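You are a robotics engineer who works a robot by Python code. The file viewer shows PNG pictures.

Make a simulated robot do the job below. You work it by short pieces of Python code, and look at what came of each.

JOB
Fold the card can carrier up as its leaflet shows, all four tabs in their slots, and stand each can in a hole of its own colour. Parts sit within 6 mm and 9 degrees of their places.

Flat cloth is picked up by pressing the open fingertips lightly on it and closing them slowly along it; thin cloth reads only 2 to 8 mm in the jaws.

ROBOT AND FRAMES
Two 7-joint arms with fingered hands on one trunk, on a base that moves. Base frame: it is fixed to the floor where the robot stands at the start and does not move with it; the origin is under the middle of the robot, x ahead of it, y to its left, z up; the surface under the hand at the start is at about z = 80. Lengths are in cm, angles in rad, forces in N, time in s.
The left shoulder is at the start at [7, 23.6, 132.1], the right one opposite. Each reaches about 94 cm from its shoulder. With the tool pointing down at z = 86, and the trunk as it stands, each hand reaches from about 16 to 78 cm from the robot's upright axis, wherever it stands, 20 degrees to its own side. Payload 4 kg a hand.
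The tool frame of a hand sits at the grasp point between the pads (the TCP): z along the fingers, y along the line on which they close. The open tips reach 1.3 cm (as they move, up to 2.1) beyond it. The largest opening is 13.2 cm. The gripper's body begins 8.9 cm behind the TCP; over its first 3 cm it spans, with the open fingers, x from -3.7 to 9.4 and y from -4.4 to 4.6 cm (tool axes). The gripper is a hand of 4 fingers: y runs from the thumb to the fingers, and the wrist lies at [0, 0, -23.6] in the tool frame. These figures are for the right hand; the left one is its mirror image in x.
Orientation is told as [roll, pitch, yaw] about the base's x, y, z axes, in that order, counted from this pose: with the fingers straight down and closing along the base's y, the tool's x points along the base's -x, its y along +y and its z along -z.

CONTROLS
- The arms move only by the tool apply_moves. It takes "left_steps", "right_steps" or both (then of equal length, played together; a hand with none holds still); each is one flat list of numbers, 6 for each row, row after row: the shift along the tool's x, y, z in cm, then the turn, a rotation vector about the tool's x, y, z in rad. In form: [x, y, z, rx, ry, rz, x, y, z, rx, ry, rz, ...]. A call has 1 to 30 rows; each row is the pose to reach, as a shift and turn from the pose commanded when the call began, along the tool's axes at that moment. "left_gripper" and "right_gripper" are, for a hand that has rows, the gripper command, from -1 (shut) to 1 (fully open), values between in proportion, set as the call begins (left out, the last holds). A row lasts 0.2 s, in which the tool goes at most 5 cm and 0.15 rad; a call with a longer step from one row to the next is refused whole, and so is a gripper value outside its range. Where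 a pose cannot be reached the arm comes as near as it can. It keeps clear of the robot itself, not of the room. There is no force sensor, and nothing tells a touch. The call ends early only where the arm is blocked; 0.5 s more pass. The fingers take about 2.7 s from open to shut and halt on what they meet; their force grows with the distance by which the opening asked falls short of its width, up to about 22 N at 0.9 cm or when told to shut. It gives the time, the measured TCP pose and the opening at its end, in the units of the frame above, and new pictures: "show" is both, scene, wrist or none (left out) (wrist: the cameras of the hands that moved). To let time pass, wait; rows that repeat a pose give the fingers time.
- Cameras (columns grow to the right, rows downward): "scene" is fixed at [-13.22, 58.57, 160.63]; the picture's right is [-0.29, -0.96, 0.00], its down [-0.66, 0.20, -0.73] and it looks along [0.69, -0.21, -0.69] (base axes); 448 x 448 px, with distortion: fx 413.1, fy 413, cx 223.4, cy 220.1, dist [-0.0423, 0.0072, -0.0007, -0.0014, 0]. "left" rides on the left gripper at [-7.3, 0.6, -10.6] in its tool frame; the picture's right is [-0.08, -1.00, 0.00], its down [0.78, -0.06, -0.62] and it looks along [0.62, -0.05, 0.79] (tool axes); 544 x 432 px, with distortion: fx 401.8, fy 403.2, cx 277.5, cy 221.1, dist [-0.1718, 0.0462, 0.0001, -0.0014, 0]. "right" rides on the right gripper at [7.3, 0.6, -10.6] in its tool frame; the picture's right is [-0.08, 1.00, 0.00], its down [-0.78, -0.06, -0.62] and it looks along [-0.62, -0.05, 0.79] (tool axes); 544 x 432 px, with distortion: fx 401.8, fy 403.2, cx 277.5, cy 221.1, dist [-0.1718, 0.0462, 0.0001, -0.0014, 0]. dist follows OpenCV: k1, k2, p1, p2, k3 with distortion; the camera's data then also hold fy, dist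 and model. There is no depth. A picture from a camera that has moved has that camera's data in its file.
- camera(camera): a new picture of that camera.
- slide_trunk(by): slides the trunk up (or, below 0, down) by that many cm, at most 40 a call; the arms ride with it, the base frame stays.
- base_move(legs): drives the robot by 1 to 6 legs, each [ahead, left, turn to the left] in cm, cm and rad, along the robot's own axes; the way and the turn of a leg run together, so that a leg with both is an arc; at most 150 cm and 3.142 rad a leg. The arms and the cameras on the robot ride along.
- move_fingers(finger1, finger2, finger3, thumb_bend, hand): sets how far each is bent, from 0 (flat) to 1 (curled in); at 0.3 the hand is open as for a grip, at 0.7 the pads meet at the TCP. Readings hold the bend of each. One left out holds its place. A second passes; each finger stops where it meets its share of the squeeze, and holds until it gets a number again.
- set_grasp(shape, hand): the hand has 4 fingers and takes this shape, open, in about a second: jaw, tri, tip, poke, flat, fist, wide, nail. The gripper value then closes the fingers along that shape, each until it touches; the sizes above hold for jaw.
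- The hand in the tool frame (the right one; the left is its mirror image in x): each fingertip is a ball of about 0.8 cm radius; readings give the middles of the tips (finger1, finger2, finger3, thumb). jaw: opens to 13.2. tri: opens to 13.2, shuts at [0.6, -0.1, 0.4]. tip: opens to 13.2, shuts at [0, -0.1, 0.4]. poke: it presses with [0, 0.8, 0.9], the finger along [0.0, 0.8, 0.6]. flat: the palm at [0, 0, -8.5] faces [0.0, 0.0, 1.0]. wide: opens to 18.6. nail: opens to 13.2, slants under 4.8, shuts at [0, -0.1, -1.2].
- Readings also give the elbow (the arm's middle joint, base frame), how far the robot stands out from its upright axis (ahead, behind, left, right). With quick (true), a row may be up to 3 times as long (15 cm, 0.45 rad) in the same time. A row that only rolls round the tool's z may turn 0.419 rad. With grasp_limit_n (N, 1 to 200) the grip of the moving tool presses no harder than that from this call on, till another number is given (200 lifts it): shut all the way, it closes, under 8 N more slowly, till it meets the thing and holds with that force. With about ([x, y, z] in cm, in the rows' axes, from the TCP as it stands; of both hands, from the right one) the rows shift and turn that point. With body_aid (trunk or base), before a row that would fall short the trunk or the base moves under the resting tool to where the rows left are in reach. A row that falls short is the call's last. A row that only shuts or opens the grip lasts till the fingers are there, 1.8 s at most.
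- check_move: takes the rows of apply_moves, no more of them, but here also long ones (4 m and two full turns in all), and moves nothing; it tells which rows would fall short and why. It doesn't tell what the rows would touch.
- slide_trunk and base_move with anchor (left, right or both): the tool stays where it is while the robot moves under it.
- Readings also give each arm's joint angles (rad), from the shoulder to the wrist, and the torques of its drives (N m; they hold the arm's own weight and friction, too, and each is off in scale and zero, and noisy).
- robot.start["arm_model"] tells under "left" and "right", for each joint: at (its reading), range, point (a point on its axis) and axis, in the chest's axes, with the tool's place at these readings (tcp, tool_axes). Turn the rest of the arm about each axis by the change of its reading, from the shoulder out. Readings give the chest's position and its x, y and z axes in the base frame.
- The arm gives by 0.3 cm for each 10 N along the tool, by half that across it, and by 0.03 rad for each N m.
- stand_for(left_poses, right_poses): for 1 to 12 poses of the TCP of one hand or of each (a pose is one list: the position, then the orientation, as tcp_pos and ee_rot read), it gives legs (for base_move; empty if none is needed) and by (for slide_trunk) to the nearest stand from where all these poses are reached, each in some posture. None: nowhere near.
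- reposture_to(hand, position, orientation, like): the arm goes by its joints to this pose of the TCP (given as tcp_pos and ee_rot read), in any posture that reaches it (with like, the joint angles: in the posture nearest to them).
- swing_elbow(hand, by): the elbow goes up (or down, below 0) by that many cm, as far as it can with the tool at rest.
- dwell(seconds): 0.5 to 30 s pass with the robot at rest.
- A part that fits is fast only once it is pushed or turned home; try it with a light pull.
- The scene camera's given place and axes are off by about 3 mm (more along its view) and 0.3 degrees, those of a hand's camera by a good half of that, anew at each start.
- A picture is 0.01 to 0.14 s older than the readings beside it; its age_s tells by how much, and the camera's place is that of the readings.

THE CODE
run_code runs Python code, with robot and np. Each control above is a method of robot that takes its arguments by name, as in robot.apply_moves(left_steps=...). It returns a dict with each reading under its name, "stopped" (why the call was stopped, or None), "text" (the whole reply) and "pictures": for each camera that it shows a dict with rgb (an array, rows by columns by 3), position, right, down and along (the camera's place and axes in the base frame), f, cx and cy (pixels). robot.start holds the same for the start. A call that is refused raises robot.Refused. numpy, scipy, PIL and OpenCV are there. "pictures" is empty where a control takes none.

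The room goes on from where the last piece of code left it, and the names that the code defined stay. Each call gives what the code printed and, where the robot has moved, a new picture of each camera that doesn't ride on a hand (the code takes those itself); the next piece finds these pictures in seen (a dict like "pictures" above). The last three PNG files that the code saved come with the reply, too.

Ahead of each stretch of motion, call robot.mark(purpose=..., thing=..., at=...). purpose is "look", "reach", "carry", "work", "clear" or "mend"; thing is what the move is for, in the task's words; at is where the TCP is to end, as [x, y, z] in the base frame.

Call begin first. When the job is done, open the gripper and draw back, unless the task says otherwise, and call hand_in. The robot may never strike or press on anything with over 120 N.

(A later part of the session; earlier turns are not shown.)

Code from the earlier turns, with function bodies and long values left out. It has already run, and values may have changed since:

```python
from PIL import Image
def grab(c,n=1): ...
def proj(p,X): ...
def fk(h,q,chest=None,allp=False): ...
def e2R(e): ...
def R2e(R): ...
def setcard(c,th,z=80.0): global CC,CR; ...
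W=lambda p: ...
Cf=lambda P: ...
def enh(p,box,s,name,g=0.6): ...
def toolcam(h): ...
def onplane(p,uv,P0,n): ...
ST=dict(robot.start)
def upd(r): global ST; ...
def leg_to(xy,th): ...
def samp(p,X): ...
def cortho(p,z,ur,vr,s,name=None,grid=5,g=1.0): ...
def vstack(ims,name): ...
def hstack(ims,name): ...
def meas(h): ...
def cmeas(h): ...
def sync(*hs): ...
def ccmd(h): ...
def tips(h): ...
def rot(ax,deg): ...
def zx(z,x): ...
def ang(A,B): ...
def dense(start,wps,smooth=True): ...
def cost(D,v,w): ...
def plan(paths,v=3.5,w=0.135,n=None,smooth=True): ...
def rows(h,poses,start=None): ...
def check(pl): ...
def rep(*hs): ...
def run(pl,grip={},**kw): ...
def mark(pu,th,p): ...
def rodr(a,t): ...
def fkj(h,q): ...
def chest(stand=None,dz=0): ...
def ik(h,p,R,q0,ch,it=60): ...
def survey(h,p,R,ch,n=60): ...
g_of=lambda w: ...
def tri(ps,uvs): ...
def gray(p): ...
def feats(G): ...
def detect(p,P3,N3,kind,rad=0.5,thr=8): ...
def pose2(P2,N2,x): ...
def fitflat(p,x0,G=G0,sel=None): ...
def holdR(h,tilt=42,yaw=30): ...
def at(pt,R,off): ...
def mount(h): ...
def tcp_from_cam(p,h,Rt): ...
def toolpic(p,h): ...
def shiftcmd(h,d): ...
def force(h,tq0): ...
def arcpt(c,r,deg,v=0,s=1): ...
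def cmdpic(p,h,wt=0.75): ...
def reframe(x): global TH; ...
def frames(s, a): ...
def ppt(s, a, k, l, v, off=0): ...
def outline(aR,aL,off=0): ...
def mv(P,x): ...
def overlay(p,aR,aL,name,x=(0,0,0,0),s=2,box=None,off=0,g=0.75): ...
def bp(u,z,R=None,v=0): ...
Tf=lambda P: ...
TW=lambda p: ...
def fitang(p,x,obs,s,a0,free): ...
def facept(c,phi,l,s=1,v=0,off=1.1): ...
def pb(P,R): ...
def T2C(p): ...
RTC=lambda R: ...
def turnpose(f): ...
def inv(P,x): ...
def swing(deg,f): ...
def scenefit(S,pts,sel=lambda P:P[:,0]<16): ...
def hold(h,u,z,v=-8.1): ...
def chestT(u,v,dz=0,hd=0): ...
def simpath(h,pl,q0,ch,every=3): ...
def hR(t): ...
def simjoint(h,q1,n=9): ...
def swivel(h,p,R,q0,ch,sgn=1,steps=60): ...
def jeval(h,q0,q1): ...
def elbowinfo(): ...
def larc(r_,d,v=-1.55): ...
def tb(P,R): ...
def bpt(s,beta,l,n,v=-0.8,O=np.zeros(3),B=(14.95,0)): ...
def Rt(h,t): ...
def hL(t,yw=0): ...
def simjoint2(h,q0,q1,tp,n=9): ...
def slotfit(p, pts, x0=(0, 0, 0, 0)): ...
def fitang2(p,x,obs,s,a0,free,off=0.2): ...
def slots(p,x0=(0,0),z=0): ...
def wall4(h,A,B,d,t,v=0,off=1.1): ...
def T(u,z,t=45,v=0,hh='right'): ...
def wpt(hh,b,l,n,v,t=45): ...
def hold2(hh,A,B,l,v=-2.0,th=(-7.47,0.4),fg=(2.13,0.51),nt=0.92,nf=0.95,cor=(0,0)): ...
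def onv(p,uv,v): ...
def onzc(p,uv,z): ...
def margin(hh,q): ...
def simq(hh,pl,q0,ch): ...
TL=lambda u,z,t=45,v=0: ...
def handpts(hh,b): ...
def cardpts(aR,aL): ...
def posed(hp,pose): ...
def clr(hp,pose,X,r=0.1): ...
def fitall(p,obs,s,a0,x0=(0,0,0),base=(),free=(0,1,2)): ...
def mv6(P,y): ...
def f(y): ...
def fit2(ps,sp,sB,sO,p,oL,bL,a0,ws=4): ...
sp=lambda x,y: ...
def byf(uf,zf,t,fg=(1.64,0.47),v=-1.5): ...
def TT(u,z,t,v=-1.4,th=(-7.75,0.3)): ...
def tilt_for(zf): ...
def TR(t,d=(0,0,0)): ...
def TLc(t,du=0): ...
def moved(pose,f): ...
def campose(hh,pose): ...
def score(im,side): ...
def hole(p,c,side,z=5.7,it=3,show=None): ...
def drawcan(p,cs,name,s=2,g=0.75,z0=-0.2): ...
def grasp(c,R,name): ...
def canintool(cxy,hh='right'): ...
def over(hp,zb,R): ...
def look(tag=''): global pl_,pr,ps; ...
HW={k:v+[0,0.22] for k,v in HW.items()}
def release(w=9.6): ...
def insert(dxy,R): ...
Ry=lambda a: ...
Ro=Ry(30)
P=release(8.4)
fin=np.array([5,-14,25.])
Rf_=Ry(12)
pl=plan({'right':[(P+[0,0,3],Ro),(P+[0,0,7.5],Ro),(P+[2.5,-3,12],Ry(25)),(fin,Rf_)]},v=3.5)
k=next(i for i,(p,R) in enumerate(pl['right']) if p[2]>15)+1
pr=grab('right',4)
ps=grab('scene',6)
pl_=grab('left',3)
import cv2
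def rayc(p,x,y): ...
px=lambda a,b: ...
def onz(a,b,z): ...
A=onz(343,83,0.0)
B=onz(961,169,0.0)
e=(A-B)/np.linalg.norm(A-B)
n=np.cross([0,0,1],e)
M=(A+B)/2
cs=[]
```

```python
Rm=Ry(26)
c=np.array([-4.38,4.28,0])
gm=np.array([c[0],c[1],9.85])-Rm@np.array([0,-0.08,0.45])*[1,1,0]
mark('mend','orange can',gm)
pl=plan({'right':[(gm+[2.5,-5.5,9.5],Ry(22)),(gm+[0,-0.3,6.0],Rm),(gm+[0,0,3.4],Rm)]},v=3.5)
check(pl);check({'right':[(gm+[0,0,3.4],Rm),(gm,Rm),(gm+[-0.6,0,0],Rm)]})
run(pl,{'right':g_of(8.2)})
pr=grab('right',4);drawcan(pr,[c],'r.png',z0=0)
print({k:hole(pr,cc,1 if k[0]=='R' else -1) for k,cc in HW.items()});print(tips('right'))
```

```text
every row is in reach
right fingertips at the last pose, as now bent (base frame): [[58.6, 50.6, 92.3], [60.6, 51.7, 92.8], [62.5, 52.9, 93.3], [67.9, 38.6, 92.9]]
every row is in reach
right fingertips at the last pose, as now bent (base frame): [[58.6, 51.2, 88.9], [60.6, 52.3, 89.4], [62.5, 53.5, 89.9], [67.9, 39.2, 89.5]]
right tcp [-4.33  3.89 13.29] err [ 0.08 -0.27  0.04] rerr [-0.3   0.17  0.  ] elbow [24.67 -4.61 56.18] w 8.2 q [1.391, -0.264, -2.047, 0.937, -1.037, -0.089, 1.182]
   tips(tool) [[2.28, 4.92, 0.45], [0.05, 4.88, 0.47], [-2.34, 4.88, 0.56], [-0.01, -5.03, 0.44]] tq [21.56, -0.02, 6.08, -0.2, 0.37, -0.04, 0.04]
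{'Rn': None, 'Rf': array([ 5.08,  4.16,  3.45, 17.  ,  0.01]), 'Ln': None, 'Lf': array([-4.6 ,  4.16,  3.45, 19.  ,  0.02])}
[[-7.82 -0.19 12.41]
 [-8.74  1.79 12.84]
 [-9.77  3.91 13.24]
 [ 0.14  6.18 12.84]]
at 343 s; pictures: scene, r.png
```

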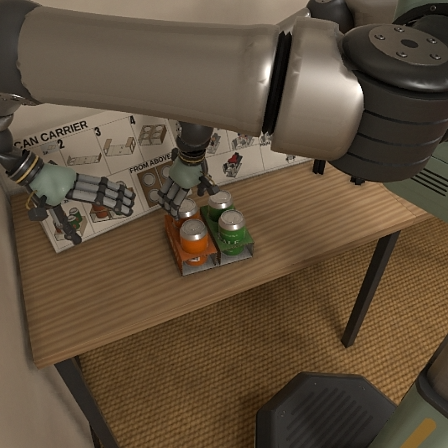

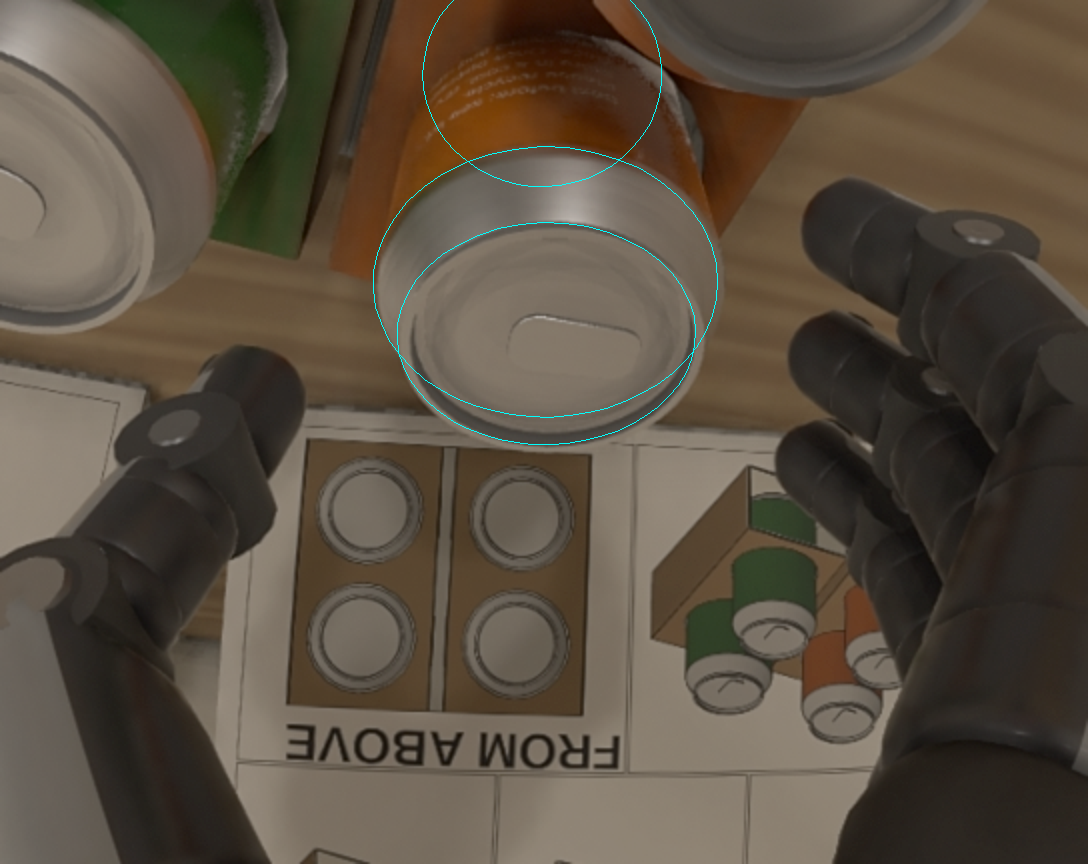

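```python
gm=gm+[-0.08,0.03,0]
run({'right':[(gm+[0,0,1.8],Rm),(gm+[0,0,0.5],Rm),(gm,Rm)]})
run({'right':[(gm,Rm)]},{'right':-1.0});print(ST['right_bend'],tips('right'))
P0,R0=cmeas('right')
pr=grab('right',4);drawcan(pr,[[-4.45,4.28,0]],'a.png',z0=0)
ps0=grab('scene',6)
if 5.1<ST['right_grip_width']<6.0:
    d=np.array([-0.42,-0.08,0])
    run({'right':[(gm+[0,0,0.5],Rm),(gm+d*0.6+[0,0,0.55],Rm),(gm+d+[0,0,0.5],Rm),(gm+d+[0,0,0.15],Rm),(gm+d+[0,0,-0.08],Rm)]})
P1,R1=cmeas('right');print(P1-P0)
pr=grab('right',4);drawcan(pr,[np.array([-4.45,4.28,0])+(P1-P0)*[1,1,0]],'r.png',z0=0)
print({k:hole(pr,cc,1 if k[0]=='R' else -1) for k,cc in HW.items()})
pl_=grab('left',3);enh(pl_,(100,60,380,300),4,'l.png',0.7)
```

```text
right tcp [-4.28  4.04  9.89] err [ 0.21 -0.15  0.04] rerr [-0.2   0.09 -0.02] elbow [23.59 -6.01 53.78] w 8.2 q [1.29, -0.3, -2.053, 0.792, -0.998, -0.112, 1.089]
   tips(tool) [[2.28, 4.92, 0.45], [0.05, 4.88, 0.47], [-2.34, 4.88, 0.56], [-0.01, -5.03, 0.44]] tq [21.04, -1.27, 5.28, 0.45, 0.29, 0.01, 0.0]
right tcp [-4.3   4.03  9.89] err [ 0.19 -0.16  0.04] rerr [-0.25  0.19  0.  ] elbow [23.77 -5.88 53.51] w 5.76 q [1.29, -0.3, -2.053, 0.794, -0.998, -0.112, 1.091]
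   tips(tool) [[2.28, 3.02, 0.44], [-0.01, 3.96, 0.42], [-2.32, 3.42, 0.51], [-0.02, -4.12, 0.4]] tq [20.92, -0.98, 5.49, -0.1, 0.02, -0.08, -0.05]
[0.57, 0.51, 0.54, 0.51] [[-6.08  0.78  9.01]
 [-7.91  2.38  9.5 ]
 [-8.42  4.66  9.88]
 [-0.65  5.93  9.48]]
right tcp [-4.77  4.2   9.89] err [0.14 0.09 0.12] rerr [-0.1   0.14 -0.14] elbow [23.15 -6.57 53.43] w 5.39 q [1.281, -0.319, -2.056, 0.756, -0.998, -0.103, 1.077]
   tips(tool) [[2.22, 2.95, 0.44], [-0.01, 3.9, 0.58], [-2.34, 3.29, 0.47], [-0.03, -3.81, 0.32]] tq [19.21, -2.92, 4.87, -0.23, 0.62, 0.27, -0.12]
[-0.47  0.17  0.  ]
{'Rn': None, 'Rf': array([ 5.01,  4.3 ,  3.45, 19.  ,  0.01]), 'Ln': None, 'Lf': array([-4.65,  4.27,  3.45, 26.  ,  0.01])}
at 347 s; pictures: scene, a.png, r.png, l.png
```

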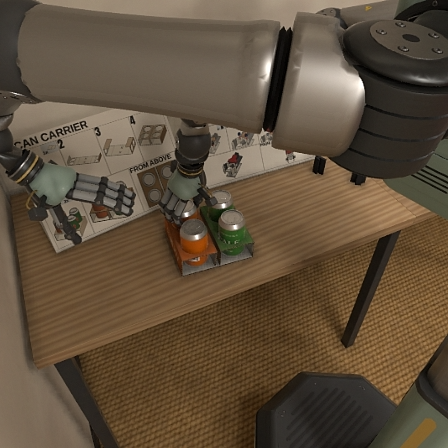

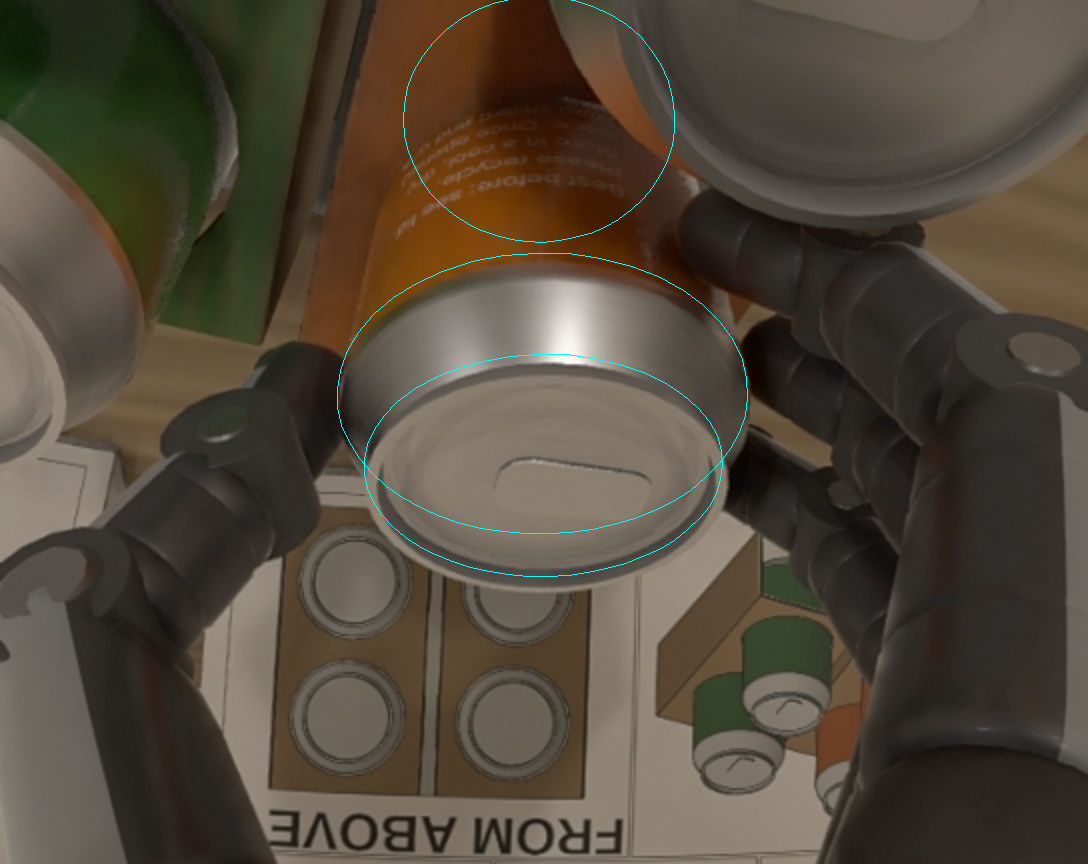

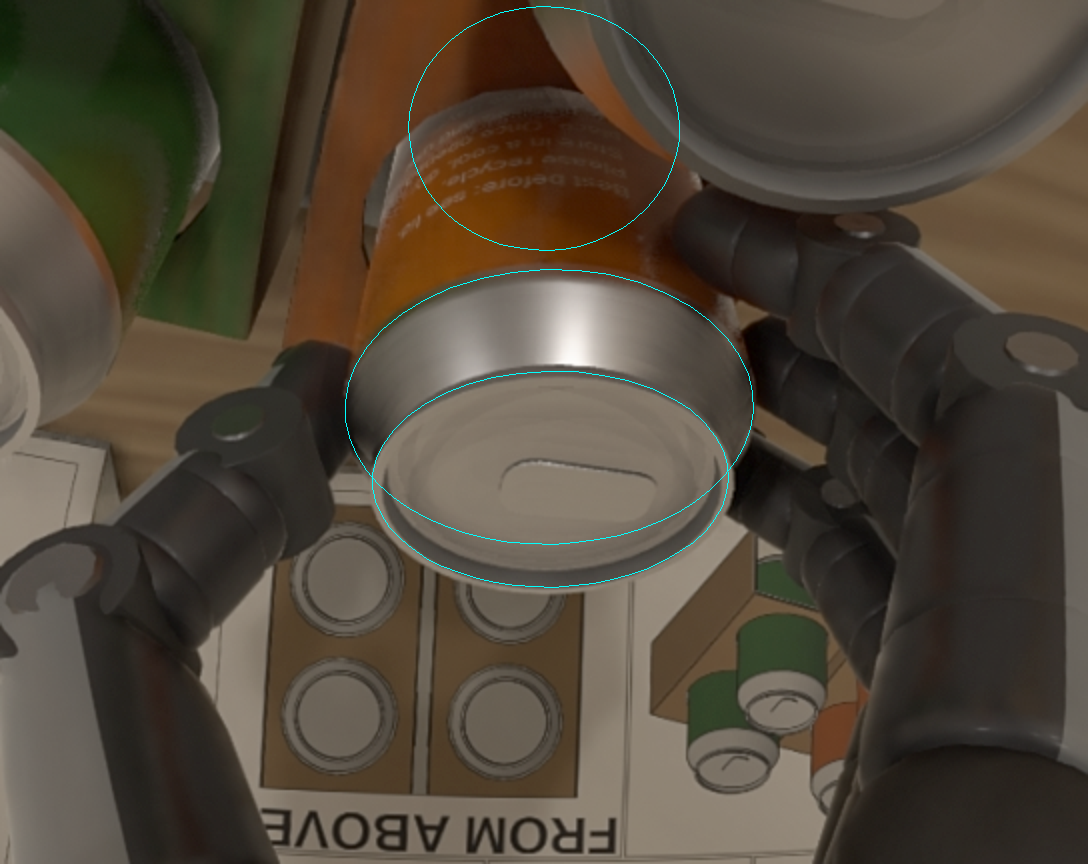

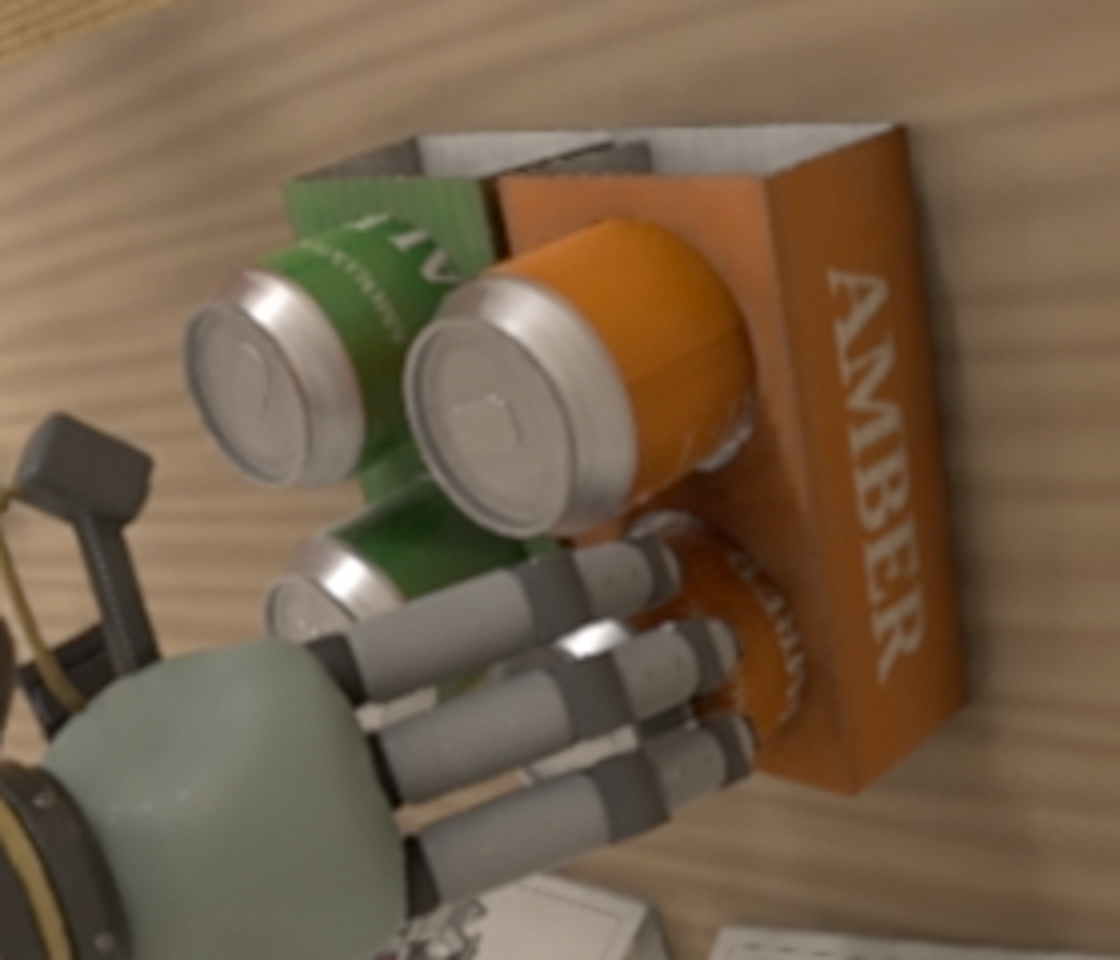

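```python
P=release(8.0)
fin=np.array([5,-14,25.])
mark('clear','card can carrier',fin)
pl=plan({'right':[(P+[0,0,3],Rm),(P+[0,0,6.5],Rm),(P+[2.5,-4,10.5],Ry(22)),(fin,Rf_)]},v=3.5)
k=next(i for i,(p,R) in enumerate(pl['right']) if p[2]>15)+1
run({'right':pl['right'][:k]})
run({'right':pl['right'][k:]},{'right':1.0})
pr=grab('right',6);enh(pr,(100,0,480,330),3,'r.png',0.7)
ps=grab('scene',6);enh(ps,(150,150,280,285),7,'s.png',0.7)
pl_=grab('left',3);enh(pl_,(100,60,380,300),4,'l.png',0.7)
```

```text
right tcp [-4.82  4.13  9.87] err [0.09 0.02 0.1 ] rerr [-0.2   0.09 -0.02] elbow [23.55 -6.45 53.06] w 7.99 q [1.279, -0.316, -2.056, 0.759, -0.997, -0.103, 1.077]
   tips(tool) [[2.27, 4.81, 0.47], [-0.04, 4.92, 0.57], [-2.4, 4.76, 0.46], [0.08, -5.02, 0.41]] tq [20.89, -2.24, 5.42, -0.18, 0.29, 0.09, -0.07]
right tcp [-4.36  3.45 17.82] err [ 0.13 -0.    0.03] rerr [-0.06  0.34 -0.14] elbow [25.65 -2.97 58.48] w 8.05 q [1.428, -0.216, -1.915, 1.035, -1.15, -0.164, 1.216]
   tips(tool) [[2.27, 4.81, 0.47], [-0.06, 4.9, 0.51], [-2.4, 4.76, 0.46], [0.08, -5.02, 0.41]] tq [21.15, -0.6, 6.97, 0.7, 0.15, 0.11, -0.09]
right tcp [  5.21 -14.2   25.08] err [ 0.21 -0.2   0.08] rerr [-0.18  0.19 -0.11] elbow [25.44 -2.52 67.36] w 13.2 q [1.717, -0.216, -1.934, 1.874, -1.276, -0.147, 2.238]
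   tips(tool) [[2.28, 7.47, 0.51], [0.08, 7.45, 0.51], [-2.28, 7.42, 0.56], [-0.03, -7.63, 0.41]] tq [16.74, 2.62, 7.67, 0.37, -0.2, 0.13, -0.07]
at 352 s; pictures: scene, r.png, s.png, l.png
```

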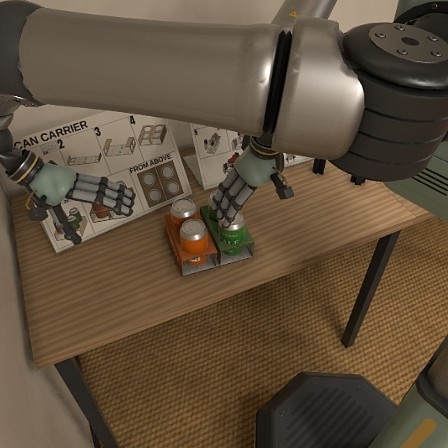

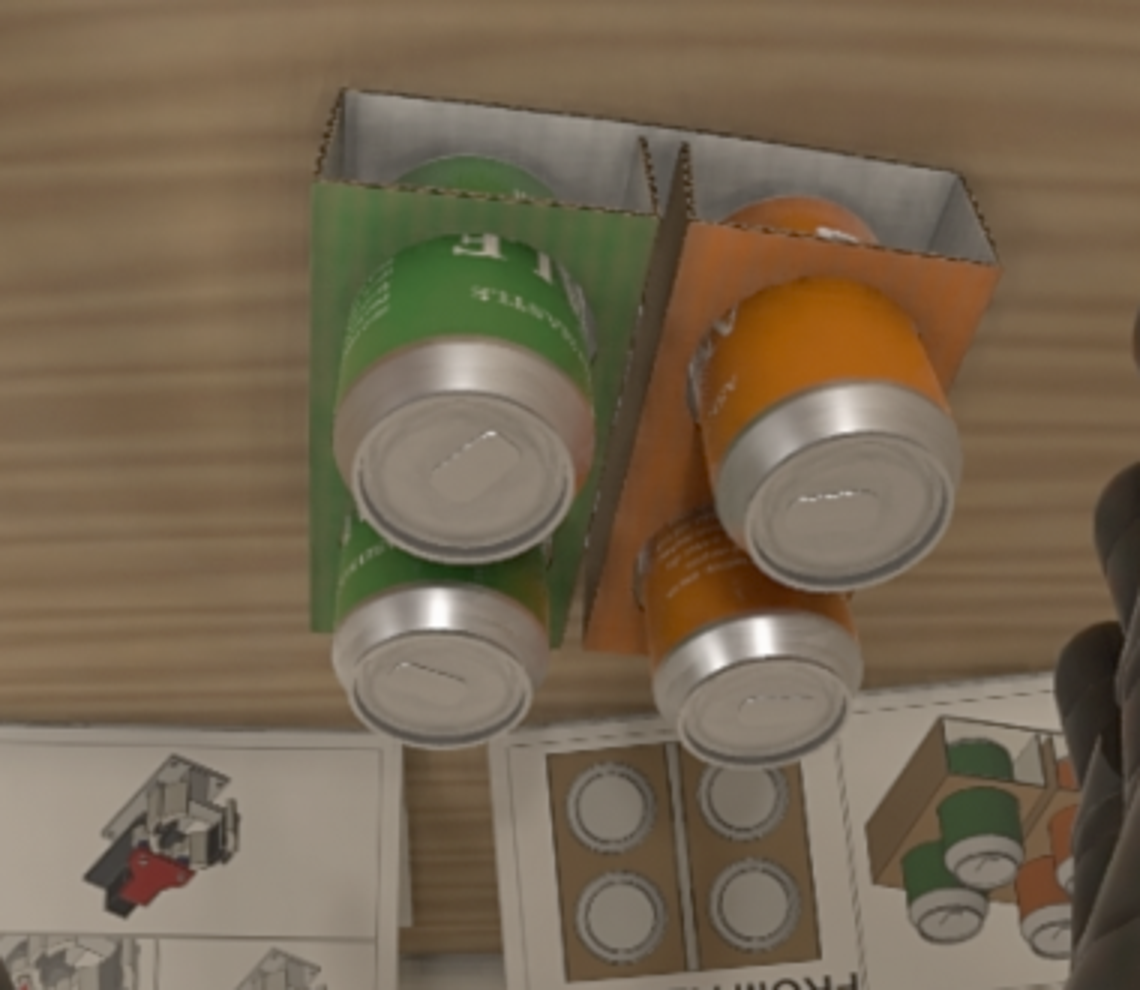

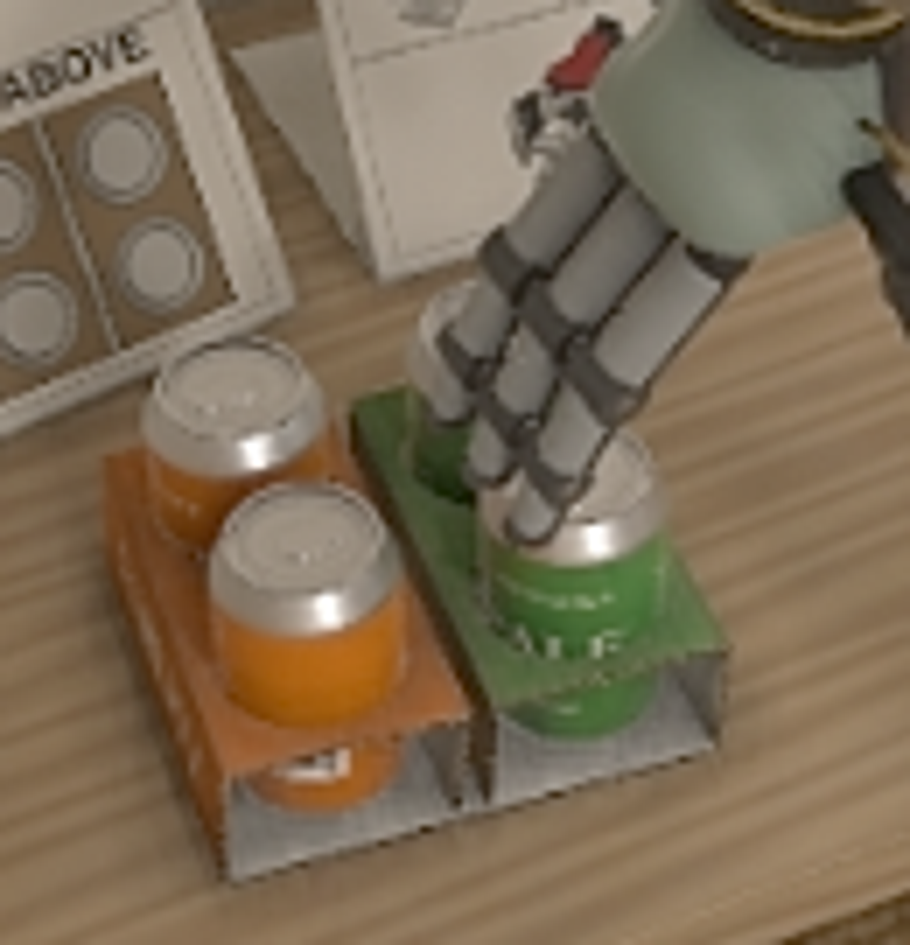

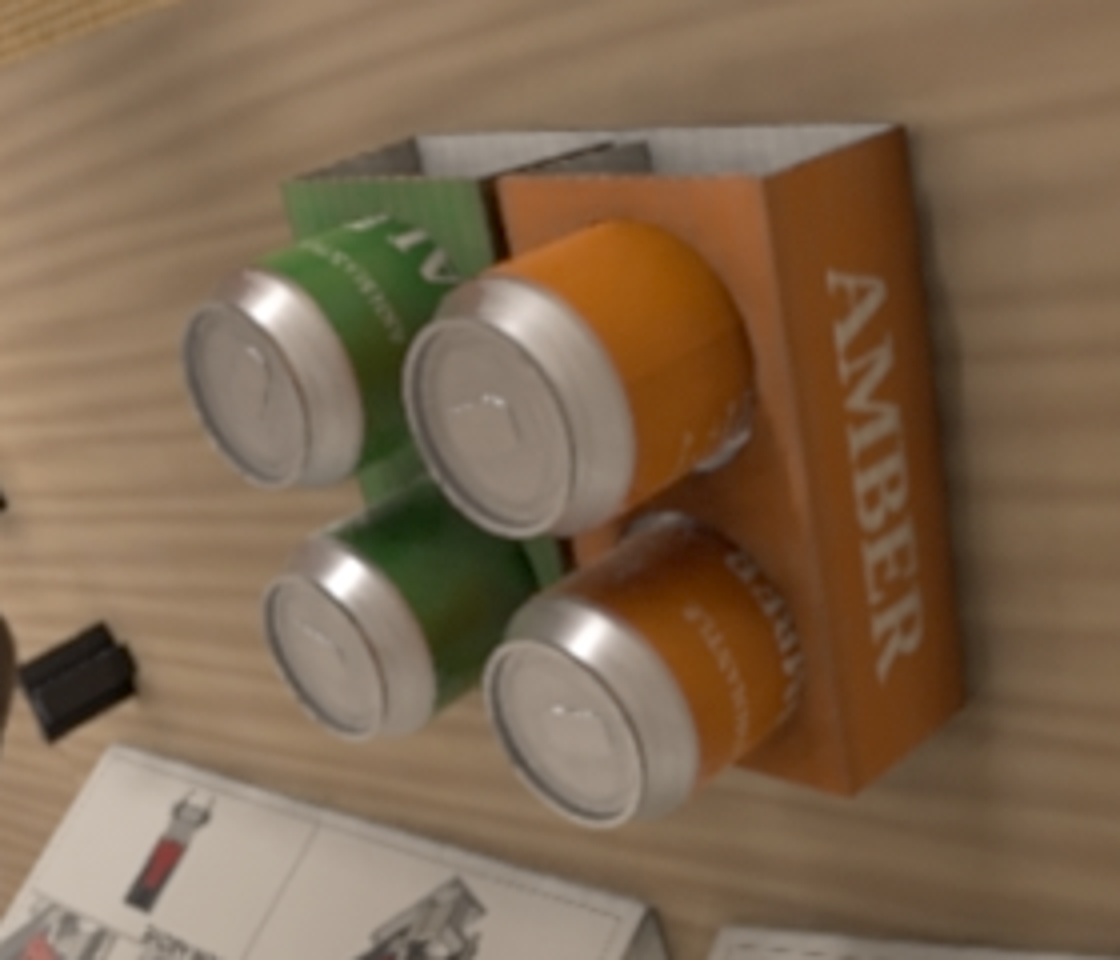

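```python
A=onz(345,89,0.0);B=onz(960,173,0.0);print('base corners',A,B,np.linalg.norm(A-B))
e=(A-B)/np.linalg.norm(A-B);n=np.cross([0,0,1],e);M=(A+B)/2
for nm,ab in dict(R_top_outer=(314,180),R_top_inner=(659,216),R_flap_foot=(642,137),L_flap_foot=(686,144),L_top_inner=(691,221),L_top_outer=(1001,268)).items():
    o,d=rayc(pr,*px(*ab));X=o+d*((M-o)@n)/(d@n);print(nm,round((X-M)@e,2),round(X[2],2))
cs=[]
for nm,ab in dict(Rn=(464,476),Rf=(440,690),Ln=(849,509),Lf=(764,711)).items():
    X=onz(*ab,11.5);print(nm,X,round((X-M)@e,2),round((X-M)@n,2));cs.append(X[:2])
drawcan(pr,cs,'r.png',z0=0)
print(tips('left'),tips('right'))
I=Image.new('RGB',(1792,896));I.paste(Image.fromarray(robot.start['pictures']['scene']['rgb']).resize((896,896),Image.LANCZOS),(0,0));I.paste(Image.fromarray(np.asarray(ps['rgb']).astype(np.uint8)).resize((896,896),Image.LANCZOS),(896,0));I.save('s.png')
```

```text
base corners [ 9.37 -8.33  0.  ] [-9.32 -8.26  0.  ] 18.693550976076033
R_top_outer 9.6 5.59
R_top_inner 0.74 5.51
R_flap_foot 0.78 0.93
L_flap_foot -0.51 0.99
L_top_inner -0.11 5.56
L_top_outer -8.91 5.6
Rn [ 5.32 -4.02 11.5 ] 5.28 4.29
Rf [ 5.29  4.28 11.5 ] 5.23 12.59
Ln [-4.52 -4.11 11.5 ] -4.56 4.17
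Lf [-4.61  4.25 11.5 ] -4.68 12.53
[[-19.62 -14.64  30.11]
 [-18.87 -12.43  30.12]
 [-18.11 -10.22  30.03]
 [-30.23  -8.9   21.02]] [[ -1.66 -17.82  24.14]
 [ -2.09 -15.71  24.59]
 [ -2.53 -13.43  25.03]
 [ 12.65 -12.51  24.66]]
at 352 s; pictures: r.png, s.png
```

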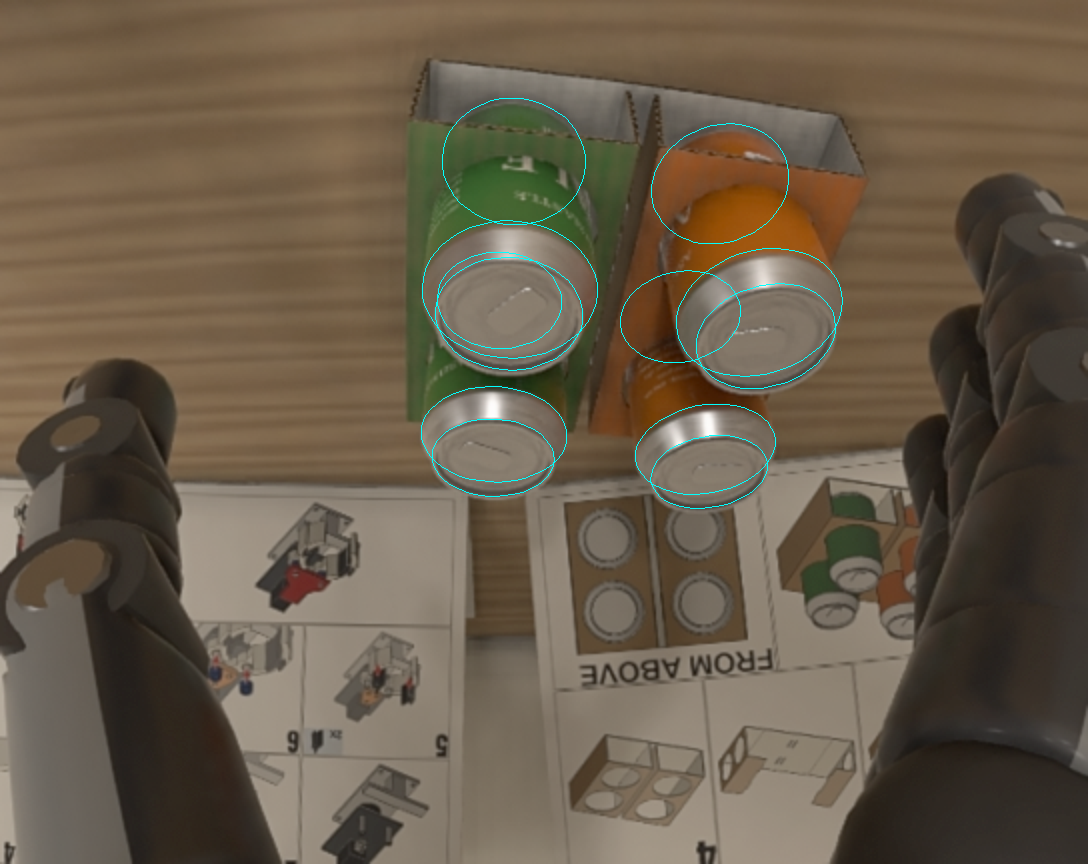

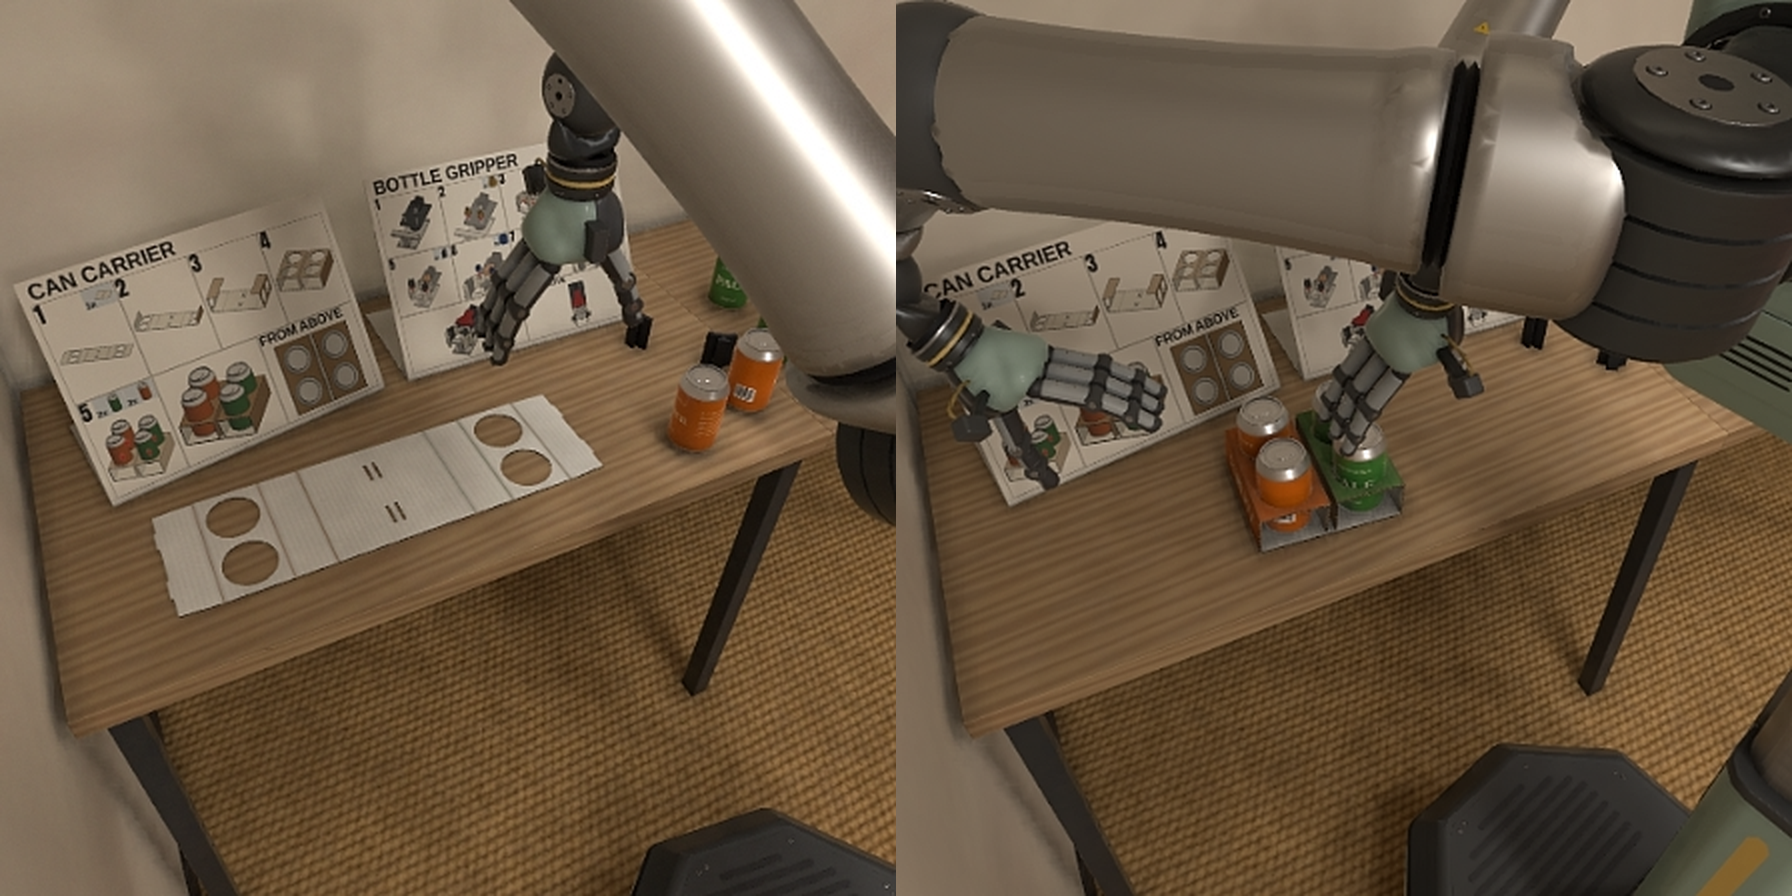

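Request:
hand_in()

```text
Handed in.
```

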